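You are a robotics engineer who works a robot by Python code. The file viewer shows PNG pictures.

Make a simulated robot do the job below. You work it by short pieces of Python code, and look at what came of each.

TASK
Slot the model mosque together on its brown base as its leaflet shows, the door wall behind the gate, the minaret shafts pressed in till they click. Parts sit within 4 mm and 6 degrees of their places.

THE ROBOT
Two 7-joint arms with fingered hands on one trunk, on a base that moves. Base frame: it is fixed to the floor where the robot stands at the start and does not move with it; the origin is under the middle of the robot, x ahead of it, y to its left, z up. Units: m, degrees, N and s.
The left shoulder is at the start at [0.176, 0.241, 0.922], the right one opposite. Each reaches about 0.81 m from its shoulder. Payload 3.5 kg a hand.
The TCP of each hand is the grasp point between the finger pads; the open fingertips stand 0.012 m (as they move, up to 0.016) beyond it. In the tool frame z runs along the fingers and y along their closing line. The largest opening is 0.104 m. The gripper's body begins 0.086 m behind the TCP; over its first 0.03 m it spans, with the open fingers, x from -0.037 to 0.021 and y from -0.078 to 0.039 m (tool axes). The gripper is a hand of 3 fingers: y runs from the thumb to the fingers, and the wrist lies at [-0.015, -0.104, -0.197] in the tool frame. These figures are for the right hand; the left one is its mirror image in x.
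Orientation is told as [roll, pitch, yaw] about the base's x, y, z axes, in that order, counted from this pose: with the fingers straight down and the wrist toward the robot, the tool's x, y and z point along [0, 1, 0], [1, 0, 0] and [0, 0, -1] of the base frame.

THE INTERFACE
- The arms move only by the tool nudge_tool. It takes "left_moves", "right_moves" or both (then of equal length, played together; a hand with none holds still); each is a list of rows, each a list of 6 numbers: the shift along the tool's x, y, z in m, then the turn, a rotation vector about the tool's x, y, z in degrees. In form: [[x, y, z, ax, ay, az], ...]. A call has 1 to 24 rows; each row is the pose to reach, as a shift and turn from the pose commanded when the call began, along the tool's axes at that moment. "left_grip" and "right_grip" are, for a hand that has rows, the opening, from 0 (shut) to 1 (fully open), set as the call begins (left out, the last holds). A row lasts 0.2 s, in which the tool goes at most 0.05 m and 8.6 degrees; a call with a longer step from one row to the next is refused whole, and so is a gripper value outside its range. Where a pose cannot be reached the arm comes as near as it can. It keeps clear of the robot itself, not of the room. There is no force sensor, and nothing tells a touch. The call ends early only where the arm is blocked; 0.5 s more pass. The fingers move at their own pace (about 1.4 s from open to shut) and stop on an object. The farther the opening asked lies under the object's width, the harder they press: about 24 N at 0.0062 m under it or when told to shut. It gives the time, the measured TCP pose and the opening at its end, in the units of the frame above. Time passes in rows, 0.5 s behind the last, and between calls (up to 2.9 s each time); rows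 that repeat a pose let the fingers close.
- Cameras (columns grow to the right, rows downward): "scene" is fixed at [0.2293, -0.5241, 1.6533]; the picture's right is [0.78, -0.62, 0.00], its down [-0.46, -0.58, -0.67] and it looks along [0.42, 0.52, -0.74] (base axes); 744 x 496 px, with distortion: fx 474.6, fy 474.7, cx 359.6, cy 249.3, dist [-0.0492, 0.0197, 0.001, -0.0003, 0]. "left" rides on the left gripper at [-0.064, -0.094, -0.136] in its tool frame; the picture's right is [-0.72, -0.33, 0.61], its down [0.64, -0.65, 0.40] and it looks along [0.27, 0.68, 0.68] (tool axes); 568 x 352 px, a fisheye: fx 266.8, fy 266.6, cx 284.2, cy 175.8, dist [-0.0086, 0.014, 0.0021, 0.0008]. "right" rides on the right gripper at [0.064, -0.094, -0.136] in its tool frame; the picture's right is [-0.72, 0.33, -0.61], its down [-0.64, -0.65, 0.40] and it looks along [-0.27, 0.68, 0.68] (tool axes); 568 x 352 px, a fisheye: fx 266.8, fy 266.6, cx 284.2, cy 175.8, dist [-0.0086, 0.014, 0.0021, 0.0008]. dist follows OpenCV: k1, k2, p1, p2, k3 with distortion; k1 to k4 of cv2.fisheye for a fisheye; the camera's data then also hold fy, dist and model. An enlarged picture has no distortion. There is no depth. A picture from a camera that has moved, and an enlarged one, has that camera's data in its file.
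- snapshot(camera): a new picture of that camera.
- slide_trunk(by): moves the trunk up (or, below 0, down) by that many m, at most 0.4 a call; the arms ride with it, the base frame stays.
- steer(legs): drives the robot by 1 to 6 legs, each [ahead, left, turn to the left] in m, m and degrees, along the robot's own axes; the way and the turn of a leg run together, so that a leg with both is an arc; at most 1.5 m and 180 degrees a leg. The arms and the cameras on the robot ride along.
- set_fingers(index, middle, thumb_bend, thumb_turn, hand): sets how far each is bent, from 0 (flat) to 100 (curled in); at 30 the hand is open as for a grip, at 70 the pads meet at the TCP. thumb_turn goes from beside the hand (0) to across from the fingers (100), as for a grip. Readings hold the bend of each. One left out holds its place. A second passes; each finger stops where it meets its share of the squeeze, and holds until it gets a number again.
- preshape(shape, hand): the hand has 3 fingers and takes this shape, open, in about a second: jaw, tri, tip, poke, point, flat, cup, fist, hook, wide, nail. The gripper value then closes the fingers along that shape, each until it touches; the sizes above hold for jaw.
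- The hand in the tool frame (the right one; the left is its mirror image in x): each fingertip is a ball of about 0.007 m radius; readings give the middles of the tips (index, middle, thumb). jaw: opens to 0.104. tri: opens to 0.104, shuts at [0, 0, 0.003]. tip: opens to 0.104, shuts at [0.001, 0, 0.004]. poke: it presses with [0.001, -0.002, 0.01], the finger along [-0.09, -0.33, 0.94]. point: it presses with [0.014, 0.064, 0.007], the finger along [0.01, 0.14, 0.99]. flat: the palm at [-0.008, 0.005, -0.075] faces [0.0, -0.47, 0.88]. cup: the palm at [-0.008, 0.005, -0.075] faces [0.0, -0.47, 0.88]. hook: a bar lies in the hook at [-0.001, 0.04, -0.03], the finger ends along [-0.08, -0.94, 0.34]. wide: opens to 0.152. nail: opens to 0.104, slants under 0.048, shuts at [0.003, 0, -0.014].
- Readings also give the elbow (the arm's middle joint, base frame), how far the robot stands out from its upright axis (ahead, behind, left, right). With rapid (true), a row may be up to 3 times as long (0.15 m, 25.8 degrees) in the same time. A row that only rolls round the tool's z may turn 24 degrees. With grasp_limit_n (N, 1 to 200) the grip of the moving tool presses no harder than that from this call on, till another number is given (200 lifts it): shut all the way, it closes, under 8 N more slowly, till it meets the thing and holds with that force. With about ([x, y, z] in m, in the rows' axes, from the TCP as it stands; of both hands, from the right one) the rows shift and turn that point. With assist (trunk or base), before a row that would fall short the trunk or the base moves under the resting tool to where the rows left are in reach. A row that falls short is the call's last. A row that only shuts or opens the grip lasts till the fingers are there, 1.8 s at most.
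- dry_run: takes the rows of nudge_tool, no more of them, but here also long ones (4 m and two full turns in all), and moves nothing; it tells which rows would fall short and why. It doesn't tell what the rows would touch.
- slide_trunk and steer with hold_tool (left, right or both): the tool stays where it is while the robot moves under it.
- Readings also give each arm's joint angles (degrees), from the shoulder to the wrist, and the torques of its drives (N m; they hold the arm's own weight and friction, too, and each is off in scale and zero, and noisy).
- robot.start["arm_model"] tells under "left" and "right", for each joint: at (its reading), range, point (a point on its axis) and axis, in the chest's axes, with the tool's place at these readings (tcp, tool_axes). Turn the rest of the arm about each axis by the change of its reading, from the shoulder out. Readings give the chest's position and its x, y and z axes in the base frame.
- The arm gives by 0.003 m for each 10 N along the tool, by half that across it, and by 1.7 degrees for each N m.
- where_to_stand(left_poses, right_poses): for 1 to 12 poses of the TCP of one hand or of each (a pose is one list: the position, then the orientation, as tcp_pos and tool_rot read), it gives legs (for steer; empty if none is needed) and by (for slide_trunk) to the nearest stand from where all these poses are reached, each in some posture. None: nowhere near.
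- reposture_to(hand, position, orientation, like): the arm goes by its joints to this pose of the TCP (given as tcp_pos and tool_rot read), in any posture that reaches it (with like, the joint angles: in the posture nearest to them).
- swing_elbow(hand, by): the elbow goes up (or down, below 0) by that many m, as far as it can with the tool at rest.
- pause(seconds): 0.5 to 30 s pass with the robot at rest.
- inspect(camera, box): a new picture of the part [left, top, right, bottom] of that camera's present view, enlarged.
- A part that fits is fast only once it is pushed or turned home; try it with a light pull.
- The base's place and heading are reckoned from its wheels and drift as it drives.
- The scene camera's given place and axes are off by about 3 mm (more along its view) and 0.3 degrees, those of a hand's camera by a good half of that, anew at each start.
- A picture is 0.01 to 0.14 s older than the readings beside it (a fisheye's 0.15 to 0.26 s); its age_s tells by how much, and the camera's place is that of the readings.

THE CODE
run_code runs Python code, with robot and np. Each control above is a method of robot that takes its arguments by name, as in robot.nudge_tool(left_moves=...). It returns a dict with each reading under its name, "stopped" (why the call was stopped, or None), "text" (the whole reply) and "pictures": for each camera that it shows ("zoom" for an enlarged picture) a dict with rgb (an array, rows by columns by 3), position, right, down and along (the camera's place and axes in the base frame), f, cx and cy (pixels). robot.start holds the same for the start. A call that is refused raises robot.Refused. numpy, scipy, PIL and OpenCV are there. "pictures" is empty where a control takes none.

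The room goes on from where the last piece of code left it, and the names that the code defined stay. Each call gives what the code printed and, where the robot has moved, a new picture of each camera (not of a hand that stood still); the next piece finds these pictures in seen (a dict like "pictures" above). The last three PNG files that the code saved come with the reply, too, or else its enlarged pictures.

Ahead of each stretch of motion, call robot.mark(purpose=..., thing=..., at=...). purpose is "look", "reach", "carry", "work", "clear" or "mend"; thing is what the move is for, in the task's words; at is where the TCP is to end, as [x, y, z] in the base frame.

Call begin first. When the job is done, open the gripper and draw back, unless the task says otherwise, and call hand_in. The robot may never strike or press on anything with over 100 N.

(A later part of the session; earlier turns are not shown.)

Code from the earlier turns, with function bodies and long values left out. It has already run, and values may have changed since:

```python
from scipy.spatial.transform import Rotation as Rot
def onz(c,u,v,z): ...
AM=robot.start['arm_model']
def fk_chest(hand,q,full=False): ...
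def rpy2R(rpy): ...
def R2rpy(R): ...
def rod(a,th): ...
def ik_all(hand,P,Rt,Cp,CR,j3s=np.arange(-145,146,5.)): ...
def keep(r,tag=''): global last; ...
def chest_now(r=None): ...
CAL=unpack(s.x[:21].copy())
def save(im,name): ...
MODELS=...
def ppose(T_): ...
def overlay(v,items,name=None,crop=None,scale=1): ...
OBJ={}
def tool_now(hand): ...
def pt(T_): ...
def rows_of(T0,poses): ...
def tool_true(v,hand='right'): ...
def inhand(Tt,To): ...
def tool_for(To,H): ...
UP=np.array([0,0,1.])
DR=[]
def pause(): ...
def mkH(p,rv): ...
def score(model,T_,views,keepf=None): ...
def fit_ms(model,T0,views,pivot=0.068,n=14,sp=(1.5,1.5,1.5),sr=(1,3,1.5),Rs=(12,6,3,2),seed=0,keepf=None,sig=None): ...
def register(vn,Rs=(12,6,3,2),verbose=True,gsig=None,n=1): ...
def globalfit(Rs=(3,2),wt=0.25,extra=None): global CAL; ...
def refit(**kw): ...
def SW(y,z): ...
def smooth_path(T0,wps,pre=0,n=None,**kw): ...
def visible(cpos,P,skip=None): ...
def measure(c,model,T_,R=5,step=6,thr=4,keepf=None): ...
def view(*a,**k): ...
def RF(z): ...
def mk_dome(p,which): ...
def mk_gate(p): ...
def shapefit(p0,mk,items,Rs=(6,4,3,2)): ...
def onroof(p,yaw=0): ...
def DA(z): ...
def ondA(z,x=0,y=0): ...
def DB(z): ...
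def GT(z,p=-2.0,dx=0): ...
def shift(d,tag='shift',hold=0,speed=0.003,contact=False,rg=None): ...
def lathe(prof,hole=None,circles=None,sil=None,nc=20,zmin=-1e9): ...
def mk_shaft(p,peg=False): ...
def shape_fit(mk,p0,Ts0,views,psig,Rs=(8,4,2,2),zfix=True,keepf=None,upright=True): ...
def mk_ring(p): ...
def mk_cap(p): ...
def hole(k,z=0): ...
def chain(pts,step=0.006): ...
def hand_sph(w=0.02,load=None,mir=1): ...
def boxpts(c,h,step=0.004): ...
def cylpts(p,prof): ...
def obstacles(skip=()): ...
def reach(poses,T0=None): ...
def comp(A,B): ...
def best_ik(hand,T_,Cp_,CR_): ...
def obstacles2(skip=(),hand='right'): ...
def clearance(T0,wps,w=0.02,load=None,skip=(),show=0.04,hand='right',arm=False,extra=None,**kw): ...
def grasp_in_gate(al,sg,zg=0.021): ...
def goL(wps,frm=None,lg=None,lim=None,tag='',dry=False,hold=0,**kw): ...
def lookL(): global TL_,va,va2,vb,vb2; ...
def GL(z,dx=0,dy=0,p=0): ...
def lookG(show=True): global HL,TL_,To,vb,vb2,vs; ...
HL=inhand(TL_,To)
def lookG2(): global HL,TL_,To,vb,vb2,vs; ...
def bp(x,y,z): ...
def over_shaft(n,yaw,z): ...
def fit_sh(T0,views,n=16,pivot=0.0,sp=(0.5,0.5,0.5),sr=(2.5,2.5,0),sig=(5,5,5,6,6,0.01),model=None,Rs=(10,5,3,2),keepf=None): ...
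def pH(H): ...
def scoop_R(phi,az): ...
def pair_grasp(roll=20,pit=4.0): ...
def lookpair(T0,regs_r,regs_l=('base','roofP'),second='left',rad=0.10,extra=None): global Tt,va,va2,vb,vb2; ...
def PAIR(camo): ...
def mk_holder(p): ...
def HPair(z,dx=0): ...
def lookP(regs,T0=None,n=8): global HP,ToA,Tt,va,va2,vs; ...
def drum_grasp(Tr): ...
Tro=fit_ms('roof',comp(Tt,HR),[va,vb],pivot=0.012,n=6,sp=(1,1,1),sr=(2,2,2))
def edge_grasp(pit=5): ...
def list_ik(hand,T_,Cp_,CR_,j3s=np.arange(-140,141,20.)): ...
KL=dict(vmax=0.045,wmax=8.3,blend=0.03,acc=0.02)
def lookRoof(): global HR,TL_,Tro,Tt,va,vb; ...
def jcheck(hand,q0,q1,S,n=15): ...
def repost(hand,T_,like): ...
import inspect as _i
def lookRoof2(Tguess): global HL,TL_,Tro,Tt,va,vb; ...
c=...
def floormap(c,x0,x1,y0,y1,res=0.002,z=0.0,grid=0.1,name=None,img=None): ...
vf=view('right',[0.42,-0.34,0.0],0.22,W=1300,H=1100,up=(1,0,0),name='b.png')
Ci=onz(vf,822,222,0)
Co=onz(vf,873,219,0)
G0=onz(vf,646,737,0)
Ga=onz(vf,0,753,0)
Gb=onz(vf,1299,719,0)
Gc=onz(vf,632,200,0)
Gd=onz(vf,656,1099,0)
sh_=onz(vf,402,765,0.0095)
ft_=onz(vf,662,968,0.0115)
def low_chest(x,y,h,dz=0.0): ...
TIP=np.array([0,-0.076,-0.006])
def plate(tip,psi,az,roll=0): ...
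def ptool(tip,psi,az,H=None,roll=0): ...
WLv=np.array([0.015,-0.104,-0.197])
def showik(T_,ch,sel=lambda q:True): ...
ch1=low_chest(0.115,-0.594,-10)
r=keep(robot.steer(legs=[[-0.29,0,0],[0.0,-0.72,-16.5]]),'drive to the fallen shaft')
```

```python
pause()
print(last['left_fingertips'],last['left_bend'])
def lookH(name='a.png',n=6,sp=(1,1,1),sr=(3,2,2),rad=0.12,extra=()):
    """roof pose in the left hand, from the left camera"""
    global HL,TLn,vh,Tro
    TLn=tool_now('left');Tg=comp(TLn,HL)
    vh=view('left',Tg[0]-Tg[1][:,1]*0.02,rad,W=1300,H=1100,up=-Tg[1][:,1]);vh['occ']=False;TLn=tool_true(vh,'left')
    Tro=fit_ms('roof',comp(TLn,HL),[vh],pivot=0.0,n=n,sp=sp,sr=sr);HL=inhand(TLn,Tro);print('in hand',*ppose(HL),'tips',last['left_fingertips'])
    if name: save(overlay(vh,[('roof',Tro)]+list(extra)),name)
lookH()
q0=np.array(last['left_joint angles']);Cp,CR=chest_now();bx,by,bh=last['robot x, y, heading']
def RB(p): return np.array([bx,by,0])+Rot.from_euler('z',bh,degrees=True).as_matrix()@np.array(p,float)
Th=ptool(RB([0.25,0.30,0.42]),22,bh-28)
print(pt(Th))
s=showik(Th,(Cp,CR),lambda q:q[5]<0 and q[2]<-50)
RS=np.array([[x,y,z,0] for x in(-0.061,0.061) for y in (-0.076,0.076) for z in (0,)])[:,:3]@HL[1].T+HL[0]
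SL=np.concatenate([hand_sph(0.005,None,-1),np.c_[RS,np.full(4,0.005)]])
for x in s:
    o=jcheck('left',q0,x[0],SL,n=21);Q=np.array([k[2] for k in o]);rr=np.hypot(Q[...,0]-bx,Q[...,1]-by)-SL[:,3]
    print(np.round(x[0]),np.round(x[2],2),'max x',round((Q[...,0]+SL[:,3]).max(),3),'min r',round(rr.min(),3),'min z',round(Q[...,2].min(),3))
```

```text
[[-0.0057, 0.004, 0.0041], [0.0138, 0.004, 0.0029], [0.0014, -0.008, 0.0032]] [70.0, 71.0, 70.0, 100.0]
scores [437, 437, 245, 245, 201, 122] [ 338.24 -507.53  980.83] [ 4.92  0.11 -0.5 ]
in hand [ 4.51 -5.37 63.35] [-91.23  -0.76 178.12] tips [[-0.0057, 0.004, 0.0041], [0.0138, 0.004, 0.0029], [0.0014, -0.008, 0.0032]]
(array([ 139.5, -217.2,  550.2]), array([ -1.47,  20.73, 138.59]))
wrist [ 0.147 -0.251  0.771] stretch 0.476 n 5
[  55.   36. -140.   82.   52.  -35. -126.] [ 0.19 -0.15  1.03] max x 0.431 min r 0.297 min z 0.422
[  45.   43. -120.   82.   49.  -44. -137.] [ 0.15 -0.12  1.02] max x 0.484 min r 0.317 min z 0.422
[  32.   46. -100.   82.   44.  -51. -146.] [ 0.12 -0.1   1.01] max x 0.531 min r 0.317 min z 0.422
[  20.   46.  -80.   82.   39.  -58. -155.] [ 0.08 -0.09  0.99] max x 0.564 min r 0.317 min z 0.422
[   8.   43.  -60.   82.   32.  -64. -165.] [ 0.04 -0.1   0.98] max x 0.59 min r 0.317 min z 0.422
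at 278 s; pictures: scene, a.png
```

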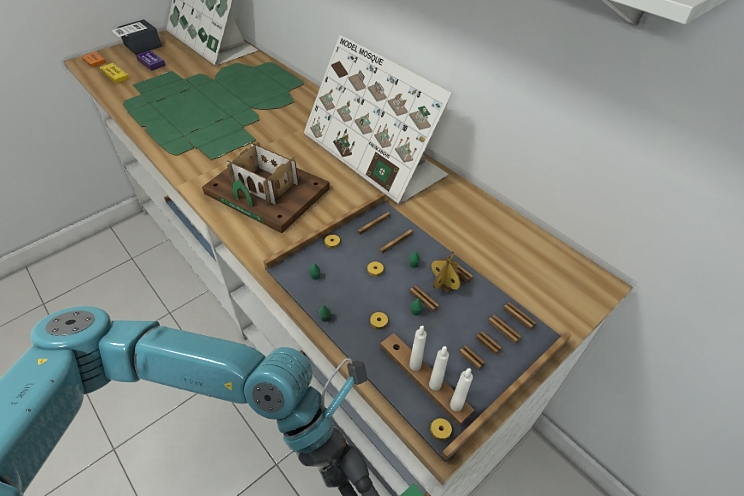

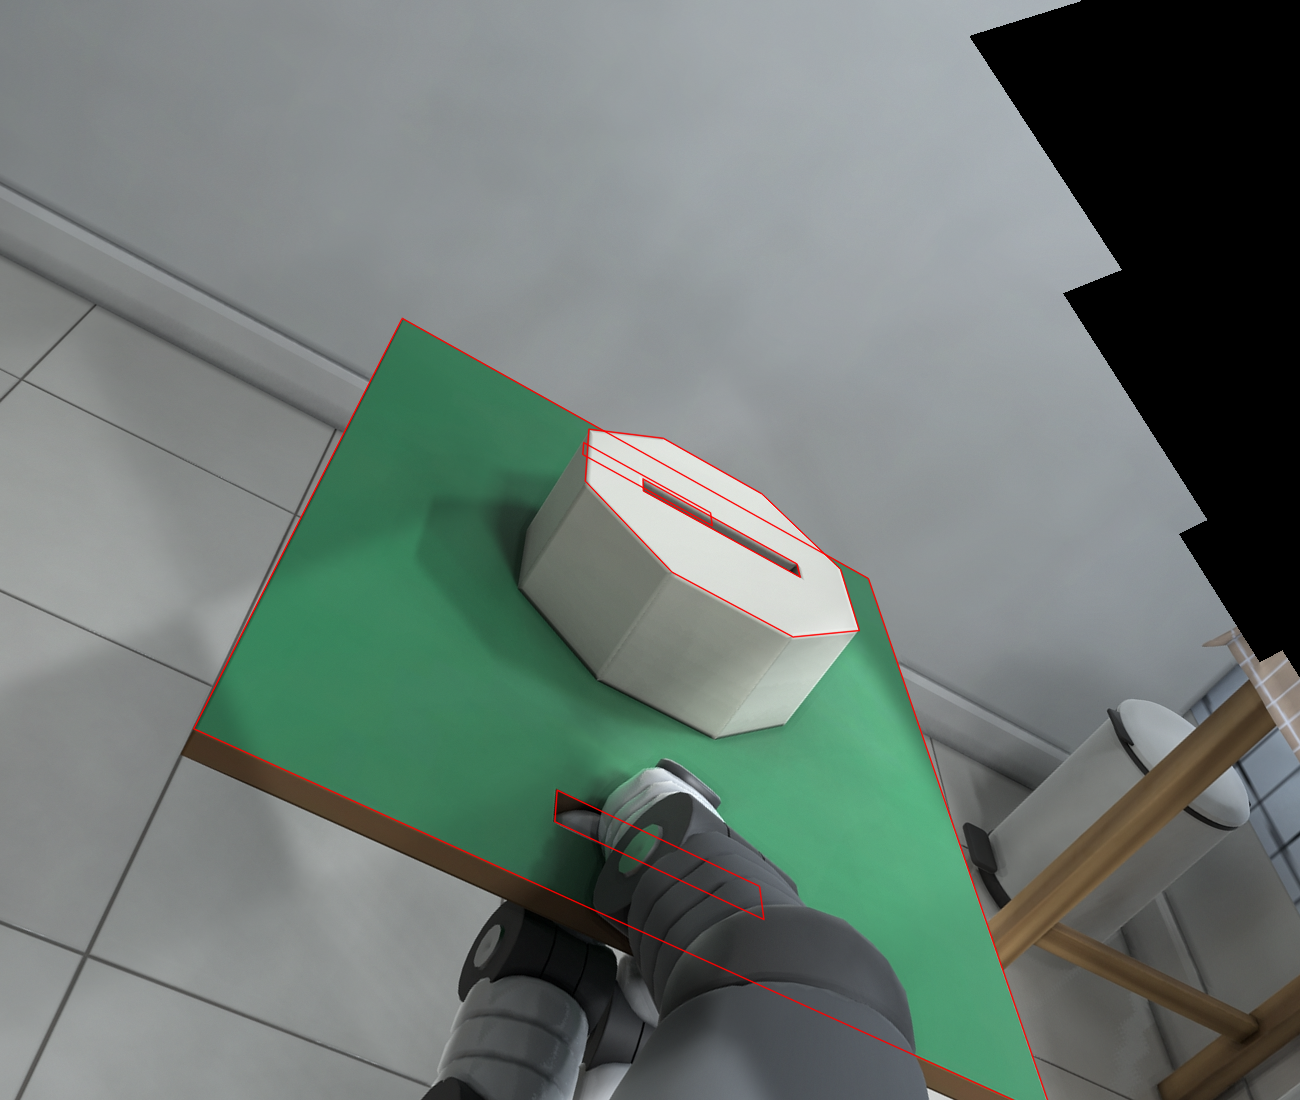

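```python
def cab_dist(Q):
    """distance of points to the counter top and cabinet (room turned 1.5 deg about the outer corner)"""
    Rr=Rot.from_euler('z',ROOMA,degrees=True).as_matrix();q=(Q-Co)@Rr
    def box(lo,hi): return np.linalg.norm(np.maximum(np.maximum(np.array(lo)-q,q-np.array(hi)),0),axis=-1)
    return np.minimum.reduce([box([0,0,0],[0.7,2,0.8]),box([-0.041,-0.008,0.78],[0.7,2,0.85]),box([0.04,0.05,0.8],[0.08,0.2,0.98])])
ROOMA=1.5
res=[]
for px_,py_ in [(0.25,0.30),(0.20,0.36),(0.2,0.30)]:
  for hd in (-28,0,30):
    Th=ptool(RB([px_,py_,0.42]),22,bh+hd)
    for x in ik_all('left',Th[0],Th[1],Cp,CR,j3s=np.array([-135.,-120,-105,-90])):
        if x[0][5]>0: continue
        o=jcheck('left',q0,x[0],SL,n=31);Q=np.array([k[2] for k in o]);rr=np.hypot(Q[...,0]-bx,Q[...,1]-by)-SL[:,3]
        P=np.array([k[0] for k in o]);a=P[-1]-P[0];t=np.clip((P-P[0])@a/(a@a),0,1);dev=np.linalg.norm(P-P[0]-t[:,None]*a,axis=1).max()
        nz=min((k[1]@HL[1])[2,2] for k in o)
        print(px_,py_,hd,np.round(x[0]).astype(int),'cab',round((cab_dist(Q)-SL[:,3]).min(),3),'min r',round(rr.min(),3),'dev',round(dev,3),'min nz',round(nz,2))
```

```text
0.25 0.3 -28 [  53   38 -135   82   51  -38 -129] cab 0.11 min r 0.306 dev 0.151 min nz 0.37
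0.25 0.3 -28 [  45   43 -120   82   49  -44 -137] cab 0.091 min r 0.317 dev 0.14 min nz 0.37
0.25 0.3 -28 [  36   45 -105   82   45  -50 -144] cab 0.046 min r 0.317 dev 0.141 min nz 0.37
0.25 0.3 -28 [  26   46  -90   82   41  -55 -151] cab 0.003 min r 0.317 dev 0.149 min nz 0.37
0.25 0.3 0 [  53   36 -135   82   60  -32 -107] cab 0.11 min r 0.282 dev 0.152 min nz 0.37
0.25 0.3 0 [  45   41 -120   82   57  -39 -115] cab 0.1 min r 0.299 dev 0.142 min nz 0.37
0.25 0.3 0 [  36   44 -105   82   53  -46 -122] cab 0.042 min r 0.301 dev 0.144 min nz 0.37
0.25 0.3 0 [  27   44  -90   82   49  -51 -128] cab 0.003 min r 0.301 dev 0.153 min nz 0.37
0.25 0.3 30 [  54   34 -135   81   66  -24  -83] cab 0.112 min r 0.259 dev 0.15 min nz 0.37
0.25 0.3 30 [  46   39 -120   81   63  -32  -91] cab 0.101 min r 0.266 dev 0.14 min nz 0.37
0.25 0.3 30 [  37   42 -105   81   60  -39  -97] cab 0.053 min r 0.266 dev 0.143 min nz 0.37
0.25 0.3 30 [  28   43  -90   81   56  -45 -103] cab 0.003 min r 0.266 dev 0.153 min nz 0.37
0.2 0.36 -28 [  48   46 -135   83   41  -33 -127] cab 0.113 min r 0.315 dev 0.145 min nz 0.37
0.2 0.36 -28 [  39   51 -120   83   41  -38 -137] cab 0.095 min r 0.338 dev 0.136 min nz 0.37
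0.2 0.36 -28 [  30   53 -105   83   40  -42 -145] cab 0.053 min r 0.345 dev 0.137 min nz 0.37
0.2 0.36 -28 [  20   54  -90   83   39  -46 -152] cab 0.021 min r 0.345 dev 0.143 min nz 0.37
0.2 0.36 0 [  49   45 -135   83   50  -27 -106] cab 0.113 min r 0.298 dev 0.145 min nz 0.37
0.2 0.36 0 [  40   49 -120   83   50  -33 -116] cab 0.098 min r 0.323 dev 0.138 min nz 0.37
0.2 0.36 0 [  31   52 -105   83   49  -39 -123] cab 0.051 min r 0.329 dev 0.14 min nz 0.37
0.2 0.36 0 [  21   53  -90   83   47  -43 -130] cab 0.012 min r 0.329 dev 0.147 min nz 0.37
0.2 0.36 30 [  50   44 -135   83   56  -20  -81] cab 0.115 min r 0.274 dev 0.143 min nz 0.37
0.2 0.36 30 [  41   48 -120   83   58  -27  -92] cab 0.107 min r 0.293 dev 0.135 min nz 0.37
0.2 0.36 30 [  32   51 -105   83   57  -33 -100] cab 0.057 min r 0.297 dev 0.138 min nz 0.37
0.2 0.36 30 [  22   51  -90   83   55  -38 -106] cab 0.013 min r 0.297 dev 0.147 min nz 0.37
0.2 0.3 -28 [  48   40 -135   87   40  -39 -119] cab 0.12 min r 0.272 dev 0.152 min nz 0.37
0.2 0.3 -28 [  40   45 -120   87   39  -45 -129] cab 0.112 min r 0.289 dev 0.139 min nz 0.37
0.2 0.3 -28 [  30   48 -105   87   37  -49 -137] cab 0.074 min r 0.292 dev 0.138 min nz 0.37
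0.2 0.3 -28 [  20   48  -90   87   34  -54 -144] cab 0.038 min r 0.292 dev 0.142 min nz 0.37
0.2 0.3 0 [  49   38 -135   87   46  -33  -95] cab 0.12 min r 0.252 dev 0.153 min nz 0.37
0.2 0.3 0 [  40   43 -120   87   45  -39 -106] cab 0.112 min r 0.273 dev 0.141 min nz 0.37
0.2 0.3 0 [  31   46 -105   87   44  -45 -114] cab 0.077 min r 0.276 dev 0.14 min nz 0.37
0.2 0.3 0 [  21   47  -90   87   41  -50 -121] cab 0.032 min r 0.276 dev 0.145 min nz 0.37
0.2 0.3 30 [  50   37 -135   86   47  -25  -67] cab 0.12 min r 0.227 dev 0.151 min nz 0.37
0.2 0.3 30 [  42   42 -120   86   49  -32  -79] cab 0.112 min r 0.24 dev 0.138 min nz 0.37
0.2 0.3 30 [  32   44 -105   86   49  -38  -88] cab 0.088 min r 0.241 dev 0.138 min nz 0.37
0.2 0.3 30 [ 22  45 -90  86  47 -44 -96] cab 0.039 min r 0.241 dev 0.145 min nz 0.37
at 278 s; pictures: none, as the robot has not moved
```

```python
Th=ptool(RB([0.25,0.30,0.42]),22,bh-28)
robot.mark(purpose='mend',thing='fallen minaret shaft',at=[float(x) for x in Th[0]])
repost('left',Th,[53,38,-135,82,51,-38,-129])
pause()
lookH(sr=(4,2,2),n=8)
Cp,CR=chest_now();print(Cp,last['trunk travel left (down, up)'])
for P_,yw in [([0.48,-0.10,0.62],75),([0.45,-0.12,0.62],70),([0.42,-0.15,0.62],65)]:
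    for ch,dz in (((Cp,CR),0),(low_chest(bx,by,bh),-0.316)):
        s=ik_all('right',RB(P_)+UP*dz,rpy2R([0,0,bh+yw]),*ch,j3s=np.array([-120.,-90,-60,-30]))
        print(P_,dz,[(np.round(x[0]).astype(int).tolist()) for x in s if x[0][5]<0])
```

```text
Traceback (most recent call last):
  File "code172", line 4, in <module>
    repost('left',Th,[53,38,-135,82,51,-38,-129])
    ~~~~~~^^^^^^^^^^^^^^^^^^^^^^^^^^^^^^^^^^^^^^^
  File "code156", line 3, in repost
    r=keep(robot.reposture_to(hand=hand,position=[float(x) for x in T_[0]],orientation=[float(x) for x in R2rpy(T_[1])],like=[float(x) for x in like]),'reposture')
           ~~~~~~~~~~~~~~~~~~^^^^^^^^^^^^^^^^^^^^^^^^^^^^^^^^^^^^^^^^^^^^^^^^^^^^^^^^^^^^^^^^^^^^^^^^^^^^^^^^^^^^^^^^^^^^^^^^^^^^^^^^^^^^^^^^^^^^^^^^^
Refused: it found no way there; nothing moved
at 278 s; pictures: scene
```

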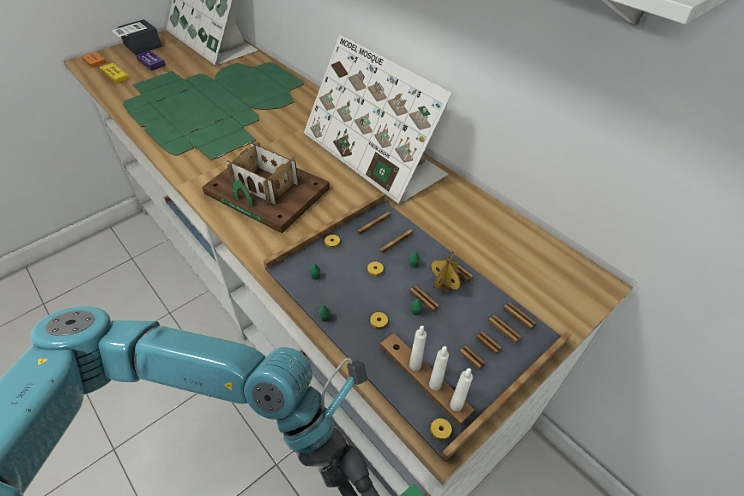

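```python
Tm=tool_now('left')
for P_,hd in [([0.25,0.30,0.42],-28),([0.28,0.36,0.45],-28),([0.32,0.34,0.55],-28),([0.32,0.34,0.55],-60)]:
    Th=ptool(RB(P_),22,bh+hd);p=smooth_path(Tm,[Th],**KL);d=robot.dry_run(left_moves=rows_of(Tm,p));print(P_,hd,len(p),d['text'][:600]);print()
o=jcheck('left',q0,np.array([53,38,-135,82,51,-38,-129.]),SL,n=31);p=[(k[0]+Tm[0]-o[0][0],k[1]) for k in o[1::2]]+[(o[-1][0],o[-1][1])]
print(robot.dry_run(left_moves=rows_of(Tm,p))['text'])
```

```text
[0.25, 0.3, 0.42] -28 14 every row is in reach
left fingertips at the last pose, as now bent (base frame): [[0.141, -0.212, 0.546], [0.128, -0.225, 0.547], [0.144, -0.223, 0.551]]

[0.28, 0.36, 0.45] -28 14 every row is in reach
left fingertips at the last pose, as now bent (base frame): [[0.182, -0.159, 0.576], [0.17, -0.172, 0.577], [0.185, -0.17, 0.581]]

[0.32, 0.34, 0.55] -28 12 every row is in reach
left fingertips at the last pose, as now bent (base frame): [[0.217, -0.186, 0.676], [0.205, -0.199, 0.677], [0.221, -0.197, 0.681]]

[0.32, 0.34, 0.55] -60 12 every row is in reach
left fingertips at the last pose, as now bent (base frame): [[0.244, -0.174, 0.676], [0.226, -0.179, 0.677], [0.241, -0.185, 0.681]]

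every row is in reach
left fingertips at the last pose, as now bent (base frame): [[0.143, -0.208, 0.547], [0.131, -0.222, 0.548], [0.146, -0.22, 0.552]]
at 278 s; pictures: scene
```

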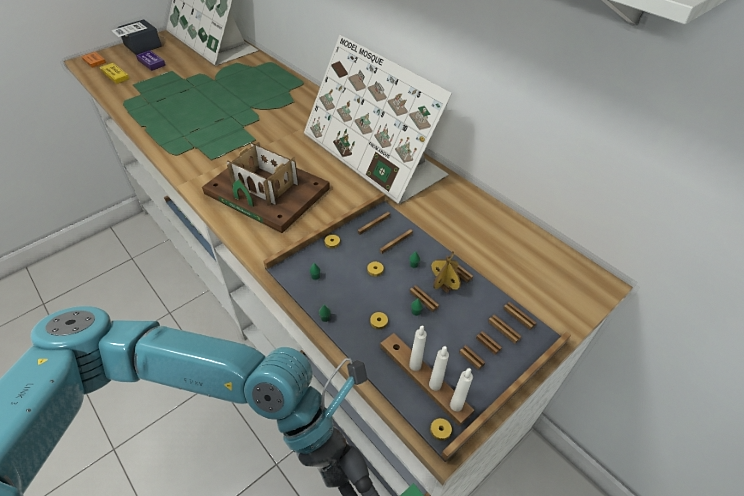

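```python
def jac(hand,q):
    m=AM[hand];Rm=np.eye(3);t=np.zeros(3);ax=[];pp=[]
    for i in range(7):
        a=np.array(m['axis'][i]);a=a/np.linalg.norm(a);p=np.array(m['point'][i]);ax.append(Rm@a);pp.append(Rm@p+t)
        Ri=rod(a,np.radians(q[i]-m['at'][i]));t=Rm@(p-Ri@p)+t;Rm=Rm@Ri
    P=Rm@np.array(m['tcp'])+t;Rt=Rm@np.array(m['tool_axes']).T
    return P,Rt,np.array([np.r_[np.cross(a,P-p),a] for a,p in zip(ax,pp)]).T
def track(hand,q,poses,ch,sub=6,lam=0.02,wr=0.3):
    q=np.array(q,float);lo,hi=np.array(AM[hand]['range']).T;out=[];P0,R0_,_=jac(hand,q);prev=(P0,R0_)
    for P,R in poses:
        Pc=ch[1].T@(P-ch[0]);Rc=ch[1].T@R;rv=Rot.from_matrix(Rc@prev[1].T).as_rotvec()
        for k in range(1,sub+1):
            Pk=prev[0]+(Pc-prev[0])*k/sub;Rk=Rot.from_rotvec(rv*k/sub).as_matrix()@prev[1]
            for it in range(2):
                p_,r_,J=jac(hand,q);e=np.r_[Pk-p_,wr*Rot.from_matrix(Rk@r_.T).as_rotvec()];J[3:]*=wr
                q=np.clip(q+np.degrees(J.T@np.linalg.solve(J@J.T+lam**2*np.eye(6),e)),lo,hi)
        prev=(Pc,Rc);out.append((q.copy(),np.linalg.norm(e)))
    return out
for j3 in (-135,-120,-105):
    Th=ptool(RB([0.22,0.32,0.42]),22,bh-28)
    q1=[x[0] for x in ik_all('left',Th[0],Th[1],Cp,CR,j3s=np.array([float(j3)])) if x[0][5]<0][0]
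    o=jcheck('left',q0,q1,SL,n=21);p=[(k[0],k[1]) for k in o[1:]]
    tr=track('left',q0,p,(Cp,CR));print(j3,np.round(q1));print([np.round(t[0][[2,4,5,6]]).astype(int).tolist() for t in tr[1::2]],round(max(t[1] for t in tr),4))
```

```text
-135 [  50.   41. -135.   84.   45.  -37. -125.]
[[-46, -75, 51, -50], [-46, -69, 46, -54], [-46, -67, 40, -54], [-49, -69, 33, -50], [-55, -77, 25, -41], [-63, -97, 18, -18], [-61, -122, 25, 4], [-60, -136, 35, 14], [-62, -144, 46, 19], [-66, -147, 58, 20]] 0.0006
-120 [  42.   46. -120.   84.   43.  -42. -135.]
[[-46, -75, 50, -52], [-44, -69, 44, -56], [-44, -67, 37, -57], [-46, -69, 29, -54], [-53, -78, 19, -43], [-59, -108, 15, -11], [-51, -132, 26, 6], [-50, -143, 37, 13], [-53, -149, 48, 16], [-57, -149, 61, 15]] 0.0008
-105 [  32.   49. -105.   84.   41.  -47. -142.]
[[-45, -74, 49, -52], [-43, -69, 42, -58], [-42, -66, 35, -60], [-43, -69, 26, -57], [-52, -80, 14, -44], [-50, -119, 16, -7], [-41, -139, 27, 4], [-40, -149, 39, 10], [-44, -153, 50, 12], [-48, -152, 63, 10]] 0.0017
at 278 s; pictures: none, as the robot has not moved
```

```python
Th=ptool(RB([0.24,0.32,0.40]),22,bh-28)
def fkw(q): P,R=fk_chest('left',q);return Cp+CR@P,CR@R
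cands=[]
for j1 in (15,25,35):
 for j2 in (30,40,50):
  for j4 in (70,85,100):
   for j5 in (-75,-55,-35):
    qa=np.array([j1,j2,-50,j4,j5,-22,-50-(j5+83)*0.8])
    pa=[fkw(q0+(qa-q0)*t) for t in np.linspace(0,1,9)[1:]]
    pb=smooth_path(pa[-1],[Th],n=8)
    Q=np.array([P+SL[:,:3]@R.T for P,R in pa+pb]);cl=(cab_dist(Q)-SL[:,3]).min();rr=(np.hypot(Q[...,0]-bx,Q[...,1]-by)-SL[:,3]).min()
    al=[Tm]+pa+pb;ang=sum(np.degrees(Rot.from_matrix(a[1].T@b[1]).magnitude()) for a,b in zip(al,al[1:]));ln=sum(np.linalg.norm(a[0]-b[0]) for a,b in zip(al,al[1:]))
    cands.append((cl,rr,ang,ln,qa,pa,pb))
cands.sort(key=lambda c:-c[0])
for c_ in cands[:10]:
    tr=track('left',q0,c_[5]+c_[6],(Cp,CR));print(np.round(c_[:4],2),np.round(c_[4]),'->',np.round(tr[7][0]),np.round(tr[-1][0]))
```

```text
[  0.04   0.3  180.45   0.77] [ 15.  30. -50. 100. -35. -22. -88.] -> [ 29.  37. -71. 100. -46. -32. -63.] [  50.   37. -136.   75.   53.  -33. -131.]
[  0.04   0.33 201.59   0.94] [ 35.  30. -50. 100. -75. -22. -56.] -> [  19.    9.  -21.  100. -117.    6.  -36.] [ -10.   24.  -18.   75. -164.   68.  -13.]
[  0.04   0.3  183.07   0.73] [ 15.  30. -50. 100. -75. -22. -56.] -> [ 15.  30. -50. 100. -75. -22. -56.] [  40.   42. -117.   75.   49.  -40. -141.]
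[  0.03   0.3  181.38   0.75] [ 15.  30. -50. 100. -55. -22. -72.] -> [ 24.  35. -63. 100. -58. -30. -61.] [  45.   40. -127.   75.   51.  -37. -136.]
[  0.03   0.33 193.95   0.91] [ 35.  40. -50. 100. -75. -22. -56.] -> [  19.   19.  -18.  100. -117.    6.  -36.] [ -10.   24.  -19.   75. -164.   68.  -13.]
[  0.02   0.33 197.11   0.94] [ 35.  30. -50. 100. -55. -22. -72.] -> [  17.    2.  -14.  100. -133.   16.  -24.] [ -10.   24.  -19.   75. -164.   68.  -13.]
[  0.02   0.33 187.97   0.91] [ 35.  50. -50. 100. -75. -22. -56.] -> [  17.   28.  -15.  100. -117.    6.  -36.] [ -10.   24.  -19.   75. -164.   68.  -12.]
[  0.02   0.33 186.23   0.85] [ 25.  30. -50. 100. -35. -22. -88.] -> [ 40.  37. -71. 100. -46. -32. -63.] [  50.   36. -137.   75.   53.  -32. -130.]
[  0.01   0.33 193.32   0.96] [ 35.  30. -50. 100. -35. -22. -88.] -> [ 50.  37. -71. 100. -46. -32. -63.] [  50.   36. -138.   75.   53.  -32. -130.]
[  0.01   0.32 191.62   0.81] [ 25.  30. -50. 100. -75. -22. -56.] -> [   9.    9.  -21.  100. -117.    6.  -37.] [ -10.   24.  -19.   75. -164.   68.  -13.]
at 278 s; pictures: none, as the robot has not moved
```

```python
cands=[]
for j1 in (-10,0,10):
 for j2 in (28,36,44):
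  for j4 in (58,70,82):
   for j5 in (-70,-45,-20):
    qa=np.array([j1+3,j2+3,-50,j4+3,(j5-83)/2,14,-44-(j5+83)*0.4]);qb=np.array([j1,j2,-50,j4,j5,-16,-44-(j5+83)*0.8])
    pa=[fkw(q0+(qa-q0)*t) for t in np.linspace(0,1,9)[1:]]+[fkw(qa+(qb-qa)*t) for t in np.linspace(0,1,5)[1:]]
    pb=smooth_path(pa[-1],[Th],n=6)
    Q=np.array([P+SL[:,:3]@R.T for P,R in pa+pb]);cl=(cab_dist(Q)-SL[:,3]).min();rr=(np.hypot(Q[...,0]-bx,Q[...,1]-by)-SL[:,3]).min()
    al=[Tm]+pa+pb;ang=sum(np.degrees(Rot.from_matrix(a[1].T@b[1]).magnitude()) for a,b in zip(al,al[1:]));ln=sum(np.linalg.norm(a[0]-b[0]) for a,b in zip(al,al[1:]))
    if cl>0.08 and rr>0.26: cands.append((cl,rr,ang,ln,qb,pa,pb))
cands.sort(key=lambda c:c[3]+c[2]/300)
for c_ in cands[:12]:
    o=[]
    for lam in (0.01,0.05):
        tr=track('left',q0,c_[5]+c_[6],(Cp,CR),lam=lam);o.append(np.round(tr[-1][0]).astype(int).tolist())
    print(np.round(c_[:4],2),np.round(c_[4]),'->',np.round(tr[7][0]),o)
```

```text
[  0.11   0.28 153.46   0.62] [-10.  44. -50.  82. -20. -16. -94.] -> [-10.  45. -45.  85. -60.  16. -63.] [[50, 37, -137, 75, 53, -32, -131], [49, 37, -135, 75, 52, -33, -132]]
[  0.11   0.28 151.59   0.64] [-10.  44. -50.  82. -45. -16. -74.] -> [ -8.  47. -49.  85. -66.  14. -58.] [[46, 40, -128, 75, 51, -36, -136], [45, 40, -126, 75, 51, -37, -137]]
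[  0.09   0.33 154.91   0.65] [  0.  44. -50.  82. -20. -16. -94.] -> [ -1.  45. -43.  85. -63.  17. -61.] [[53, 34, -143, 75, 54, -29, -126], [52, 35, -141, 75, 53, -30, -127]]
[  0.1    0.27 151.09   0.67] [-10.  44. -50.  82. -70. -16. -54.] -> [ -5.  48. -54.  85. -73.  12. -51.] [[43, 41, -123, 75, 50, -38, -138], [43, 41, -123, 75, 50, -38, -138]]
[  0.09   0.32 150.26   0.69] [-10.  44. -50.  70. -45. -16. -74.] -> [ -8.  47. -49.  73. -66.  14. -58.] [[43, 41, -123, 75, 50, -38, -138], [42, 41, -121, 75, 50, -39, -139]]
[  0.09   0.32 152.47   0.68] [-10.  44. -50.  70. -20. -16. -94.] -> [-10.  45. -45.  73. -60.  16. -63.] [[48, 38, -133, 75, 52, -34, -133], [47, 39, -130, 75, 52, -35, -134]]
[  0.08   0.31 149.38   0.7 ] [-10.  44. -50.  70. -70. -16. -54.] -> [ -5.  48. -54.  73. -73.  12. -50.] [[41, 42, -119, 75, 49, -40, -141], [41, 42, -118, 75, 49, -40, -141]]
[  0.1    0.29 162.67   0.67] [  0.  36. -50.  82. -20. -16. -94.] -> [ -0.  37. -44.  85. -63.  17. -61.] [[54, 32, -147, 75, 54, -27, -123], [54, 33, -145, 75, 54, -28, -124]]
[  0.09   0.29 160.88   0.68] [  0.  36. -50.  82. -45. -16. -74.] -> [  2.  38. -47.  85. -68.  15. -56.] [[50, 37, -136, 75, 53, -32, -131], [49, 37, -134, 75, 52, -33, -132]]
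[  0.08   0.26 166.25   0.71] [  0.  28. -50.  70. -20. -16. -94.] -> [  0.  29. -44.  73. -63.  17. -62.] [[54, 32, -147, 75, 54, -27, -123], [53, 33, -145, 75, 54, -29, -125]]
[  0.08   0.26 163.77   0.72] [  0.  28. -50.  70. -45. -16. -74.] -> [  2.  30. -48.  73. -69.  15. -56.] [[49, 37, -135, 75, 52, -33, -132], [48, 38, -132, 75, 52, -34, -133]]
at 278 s; pictures: none, as the robot has not moved
```

```python
def run_rows(hand,poses,tag='',frm=None,**kw):
    Tm=tool_now(hand);args={hand+'_moves':rows_of(frm or Tm,poses)};d=robot.dry_run(**args)
    if not d['text'].startswith('every row is in reach'): print(d['text']);return None
    r=keep(getattr(robot,'nudge_tool')(**args,**kw),tag);Tn=tool_now(hand)
    print(hand,'t',r['clock'],'stopped',r['stopped'],'at',*pt(Tn),'err',np.round((Tn[0]-poses[-1][0])*1000,1),'q',r[hand+'_joint angles'],'elbow',r[hand+'_elbow']);return r
j1,j2,j4,j5=-10,44,76,-45
qa=np.array([j1+3,j2+3,-50,j4+3,(j5-83)/2,14,-44-(j5+83)*0.4]);qb=np.array([j1,j2,-50,j4,j5,-18,-44-(j5+83)*0.8])
Tm=tool_now('left');off=Tm[0]-fkw(q0)[0]
way=[fkw(q0+(qa-q0)*t) for t in np.linspace(0,1,5)[1:]]+[fkw(qa+(qb-qa)*t) for t in np.linspace(0,1,3)[1:]]
way=[(P+off,R) for P,R in way]
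p=smooth_path(Tm,way,vmax=0.035,wmax=6,blend=0.04,acc=0.008);print(len(p))
robot.mark(purpose='mend',thing='fallen minaret shaft',at=[float(x) for x in Th[0]])
r=run_rows('left',p,'lower the roof')
print(last['left_fingertips'])
```

```text
23
left t 283.5 stopped None at [ 194.2 -200.4  566.5] [ 10.69  66.44 177.21] err [-0.5  2.6 -0.3] q [-1.4, 47.7, -65.7, 75.9, -48.9, -23.5, -60.4] elbow [0.0027, -0.0704, 0.9949]
[[-0.0057, 0.0031, 0.0036], [0.014, 0.0041, 0.0035], [0.0035, -0.0068, 0.0032]]
at 283 s; pictures: scene, left
```

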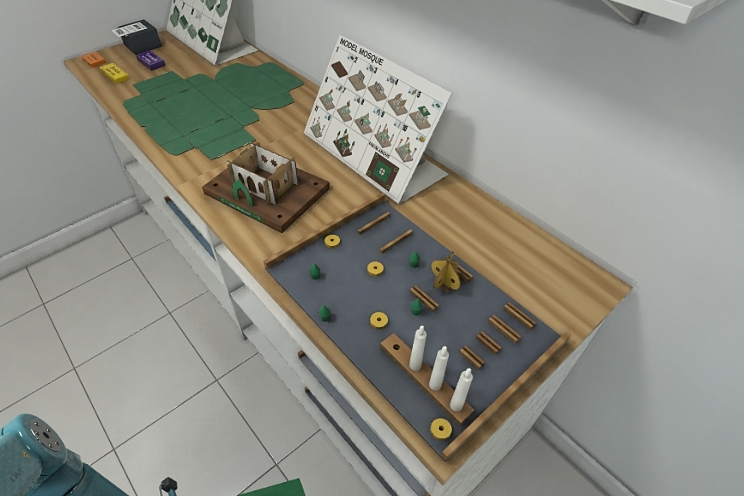

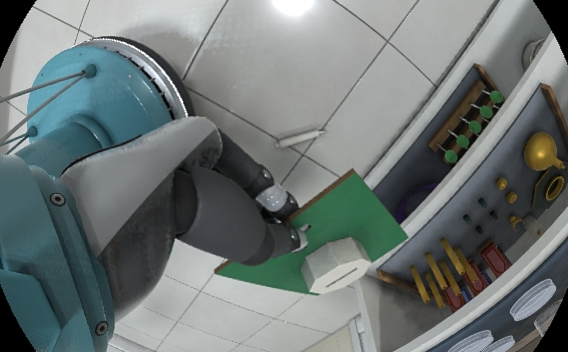

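```python
Cp,CR=chest_now();print(Cp,last['trunk travel left (down, up)'],last['right_joint angles'])
Tr0=tool_now('right');qr=np.array(last['right_joint angles'])
for P_,yw in [([0.48,-0.10,0.62],75),([0.45,-0.14,0.62],70)]:
    wp=[(RB([0.33,-0.55,0.85]),rpy2R([0,0,bh-20])),(RB([0.45,-0.32,0.68]),rpy2R([0,0,bh+30])),(RB(P_),rpy2R([0,0,bh+yw]))]
    p=smooth_path(Tr0,wp,vmax=0.049,wmax=8.4,blend=0.08,acc=0.02);print(len(p),robot.dry_run(right_moves=rows_of(Tr0,p[:24]))['text'][:400])
    tr=track('right',qr,p,(Cp,CR));print(np.round(tr[-1][0]))
    s=ik_all('right',RB(P_)-UP*0.316,rpy2R([0,0,bh+yw]),*low_chest(bx,by,bh),j3s=np.array([-120.,-90,-60,-30]))
    print([(np.round(x[0]).astype(int).tolist()) for x in s if x[0][5]<0])
```

```text
[-0.0872 -0.5068  1.2191] [-0.314, 0.44] [106.8, 143.1, -91.6, 120.4, 52.8, -80.1, 61.8]
22 every row is in reach
right fingertips at the last pose, as now bent (base frame): [[0.334, -0.65, 0.617], [0.349, -0.657, 0.617], [0.306, -0.72, 0.618]]
[  57.   12. -109.   34.  -34.   29.   86.]
[[81, 29, -120, 78, 60, -5, -6], [63, 33, -90, 78, 72, -21, -37], [45, 29, -60, 78, 64, -36, -50], [31, 16, -30, 78, 51, -53, -66]]
21 every row is in reach
right fingertips at the last pose, as now bent (base frame): [[0.3, -0.684, 0.617], [0.314, -0.693, 0.617], [0.266, -0.752, 0.618]]
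[  59.   24. -112.   54.  -37.   18.   92.]
[[78, 37, -120, 86, -2, -7, 55], [59, 41, -90, 86, 58, -17, -23], [40, 37, -60, 86, 61, -31, -44], [25, 24, -30, 86, 54, -48, -61]]
at 283 s; pictures: scene
```

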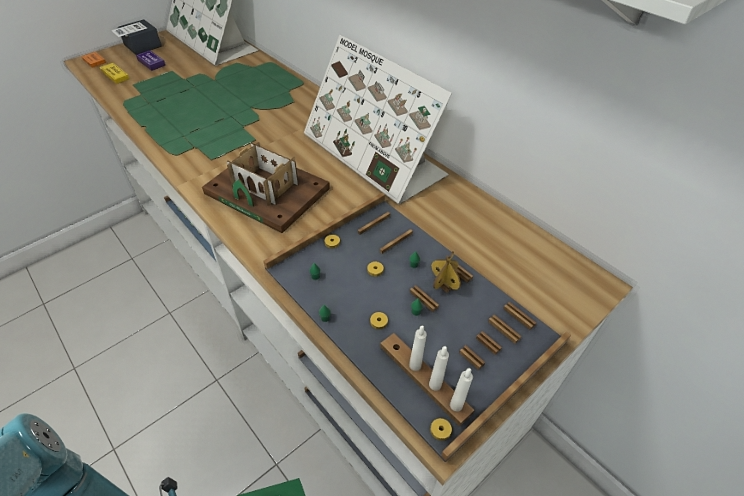

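```python
wp=[(RB([0.42,-0.48,1.0]),rpy2R([0,0,bh-15])),(RB([0.49,-0.26,0.92]),rpy2R([0,0,bh+60])),(RB([0.45,-0.13,0.68]),rpy2R([0,0,bh+100]))]
pr=smooth_path(Tr0,wp,vmax=0.049,wmax=9.5,blend=0.1,acc=0.02);print(len(pr))
def steps(T0,p):
    al=[T0]+p;return max(np.linalg.norm(a[0]-b[0]) for a,b in zip(al,al[1:])),max(np.degrees(Rot.from_matrix(a[1].T@b[1]).magnitude()) for a,b in zip(al,al[1:]))
pr=smooth_path(Tr0,wp,vmax=0.049,wmax=9.5,blend=0.1,acc=0.02,n=24);print(steps(Tr0,pr))
tr=track('right',qr,pr,(Cp,CR));print([np.round(t[0]).astype(int).tolist() for t in tr[3::4]])
Tm=tool_now('left');pl=smooth_path(Tm,[Th],vmax=0.03,wmax=5,acc=0.006);print(len(pl));pl=pl+[pl[-1]]*(24-len(pl))
tl=track('left',np.array(last['left_joint angles']),pl,(Cp,CR));print(np.round(tl[-1][0]))
args=dict(left_moves=rows_of(Tm,pl),right_moves=rows_of(Tr0,pr));d=robot.dry_run(**args);print(d['text'])
if d['text'].startswith('every row is in reach') and tr[-1][0][5]<0:
    robot.mark(purpose='mend',thing='fallen minaret shaft',at=[float(x) for x in Th[0]])
    r=keep(robot.nudge_tool(**args),'arms to low work');print(r['stopped'],r['left_joint angles'],r['right_joint angles'],r['left_fingertips'],r['stands out'])
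```

```text
24
(np.float64(0.047696789880332914), np.float64(9.247336813533183))
[[108, 132, -96, 129, 55, -76, 58], [109, 107, -103, 125, 59, -64, 48], [105, 89, -109, 118, 72, -46, 22], [98, 69, -110, 105, 99, -37, -22], [77, 47, -104, 85, 115, -36, -63], [61, 24, -98, 55, 122, -46, -95]]
15
[  44.   41. -124.   75.   51.  -38. -138.]
right hand would fall short: row 23, 24 (row 23: the arm is stretched; short by 0.012 m and 132.0 degrees; another posture of the arm reaches the last pose; with assist the robot looks for a place from which the rows are in reach)
left fingertips at the last pose, as now bent (base frame): [[0.136, -0.193, 0.527], [0.123, -0.207, 0.527], [0.137, -0.205, 0.531]]
right fingertips at the last pose, as now bent (base frame): [[0.282, -0.672, 0.677], [0.299, -0.673, 0.677], [0.286, -0.747, 0.678]]
at 283 s; pictures: scene
```

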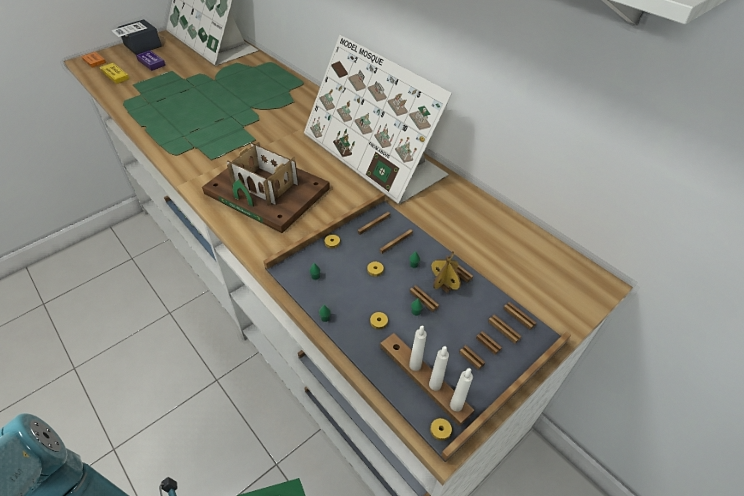

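```python
y0=R2rpy(Tr0[1])[2];y1=bh+88
pp=smooth_path(Tr0,[(RB([0.40,-0.50,1.0]),Tr0[1]),(RB([0.49,-0.26,0.94]),Tr0[1]),(RB([0.45,-0.13,0.72]),Tr0[1])],vmax=0.049,blend=0.1,acc=0.008,n=24)
w=np.minimum(np.minimum(np.arange(1,25),np.arange(24,0,-1))/3,1.0);w=np.cumsum(w)/w.sum()
pr=[(P,Rot.from_euler('z',(y1-y0)*k,degrees=True).as_matrix()@Tr0[1]) for (P,_),k in zip(pp,w)];print(steps(Tr0,pr))
tr=track('right',qr,pr,(Cp,CR));print([np.round(t[0]).astype(int).tolist() for t in tr[3::4]])
args=dict(left_moves=rows_of(Tm,pl),right_moves=rows_of(Tr0,pr));d=robot.dry_run(**args);print(d['text'])
if d['text'].startswith('every row is in reach') and tr[-1][0][5]<0:
    robot.mark(purpose='mend',thing='fallen minaret shaft',at=[float(x) for x in Th[0]])
    r=keep(robot.nudge_tool(**args),'arms to low work');print(r['stopped'],r['left_joint angles'],r['right_joint angles'],r['left_fingertips'],r['stands out'])
```

```text
(np.float64(0.04729492050710332), np.float64(7.844104765115251))
[[107, 140, -93, 124, 59, -71, 47], [109, 119, -100, 126, 62, -65, 42], [107, 93, -108, 122, 64, -52, 36], [98, 65, -113, 114, 64, -36, 28], [86, 42, -123, 93, 91, -14, -19], [68, 33, -104, 74, 115, -33, -72]]
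every row is in reach
left fingertips at the last pose, as now bent (base frame): [[0.136, -0.193, 0.527], [0.123, -0.207, 0.527], [0.137, -0.205, 0.531]]
right fingertips at the last pose, as now bent (base frame): [[0.29, -0.672, 0.717], [0.307, -0.676, 0.717], [0.279, -0.746, 0.718]]
None [42.9, 40.5, -122.9, 75.0, 49.4, -38.1, -137.3] [66.4, 32.7, -102.0, 72.9, 113.8, -34.1, -71.3] [[-0.0057, 0.0031, 0.0036], [0.0135, 0.0034, 0.003], [0.0013, -0.0069, 0.0029]] [0.512, 0.24, 0.493, 0.451]
at 289 s; pictures: scene, right, left
```

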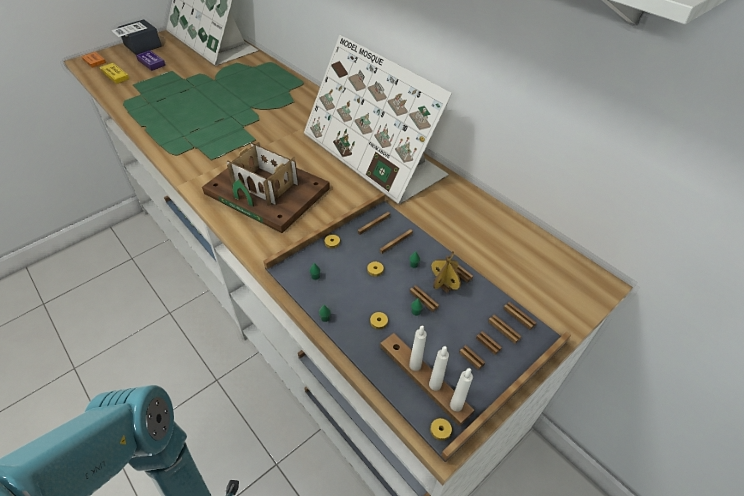

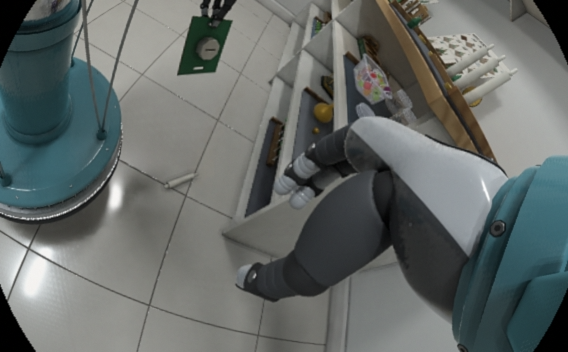

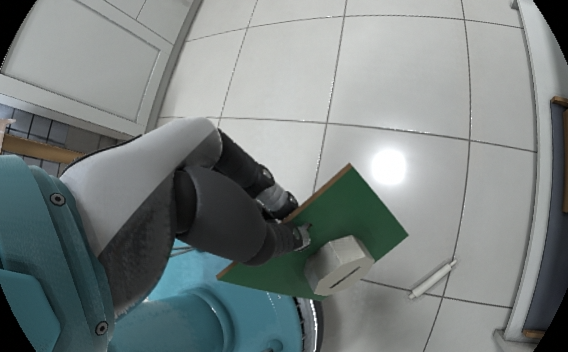

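```python
robot.mark(purpose='mend',thing='fallen minaret shaft',at=[float(x) for x in Th[0]-UP*0.314])
r=keep(robot.slide_trunk(by=-0.314),'trunk down')
print(r['text'][:300]);pause()
print(last['text'])
vr=view('right',[0.50,-0.36,0.04],0.25,W=1400,H=1000,up=UP,name='a.png')
vl=view('left',[0.50,-0.33,0.04],0.25,W=1400,H=1000,up=UP,name='b.png')
```

```text
clock: 293.2
left_tcp_pos: [0.1343, -0.1974, 0.2173]
left_tool_rot: [-1.4, 21.0, 138.9]
left_width: 0.0
left_shape: jaw
left_bend: [70.0, 71.0, 70.0, 100.0]
left_fingertips: [[-0.0057, 0.0031, 0.0036], [0.0135, 0.0034, 0.003], [0.0013, -0.0069, 0.0029]]
left_joint angles: [42.4, 49.2, -107.4, 85.5, 
clock: 293.7
left_tcp_pos: [0.1344, -0.199, 0.217]
left_tool_rot: [-1.4, 21.0, 138.9]
left_width: 0.0
left_shape: jaw
left_bend: [71.0, 71.0, 71.0, 100.0]
left_fingertips: [[-0.0057, 0.0031, 0.0036], [0.0114, 0.0038, 0.003], [0.0013, -0.0069, 0.0029]]
left_joint angles: [42.3, 49.1, -107.4, 85.6, 23.0, -43.6, -125.4]
left_joint torques: [1.19, 5.89, -0.73, 2.14, 0.12, -0.32, -0.02]
left_elbow: [0.1905, -0.1059, 0.6833]
right_tcp_pos: [0.2862, -0.7094, 0.4072]
right_tool_rot: [-0.3, 0.0, 76.7]
right_width: 0.0612
right_shape: jaw
right_bend: [46.0, 47.0, 47.0, 99.0]
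right_fingertips: [[0.006, 0.0368, 0.0034], [-0.0107, 0.0365, 0.0044], [-0.0002, -0.0379, 0.0031]]
right_joint angles: [53.3, 45.0, -66.2, 104.6, 67.8, -46.7, -45.6]
right_joint torques: [7.49, 3.35, 3.65, 3.89, 0.35, 0.35, 0.15]
right_elbow: [0.0738, -0.9853, 0.693]
trunk travel left (down, up): [0.0, 0.754]
robot x, y, heading: [-0.1285, -0.4968, -11.4]
stands out: [0.515, 0.24, 0.522, 0.509]
chest position: [0.0374, -0.5343, 0.9065]
chest axes: [[0.8626, -0.1791, -0.4731], [0.2032, 0.9791, 0.0], [0.4632, -0.0961, 0.881]]
at 294 s; pictures: scene, right, left, a.png, b.png
```

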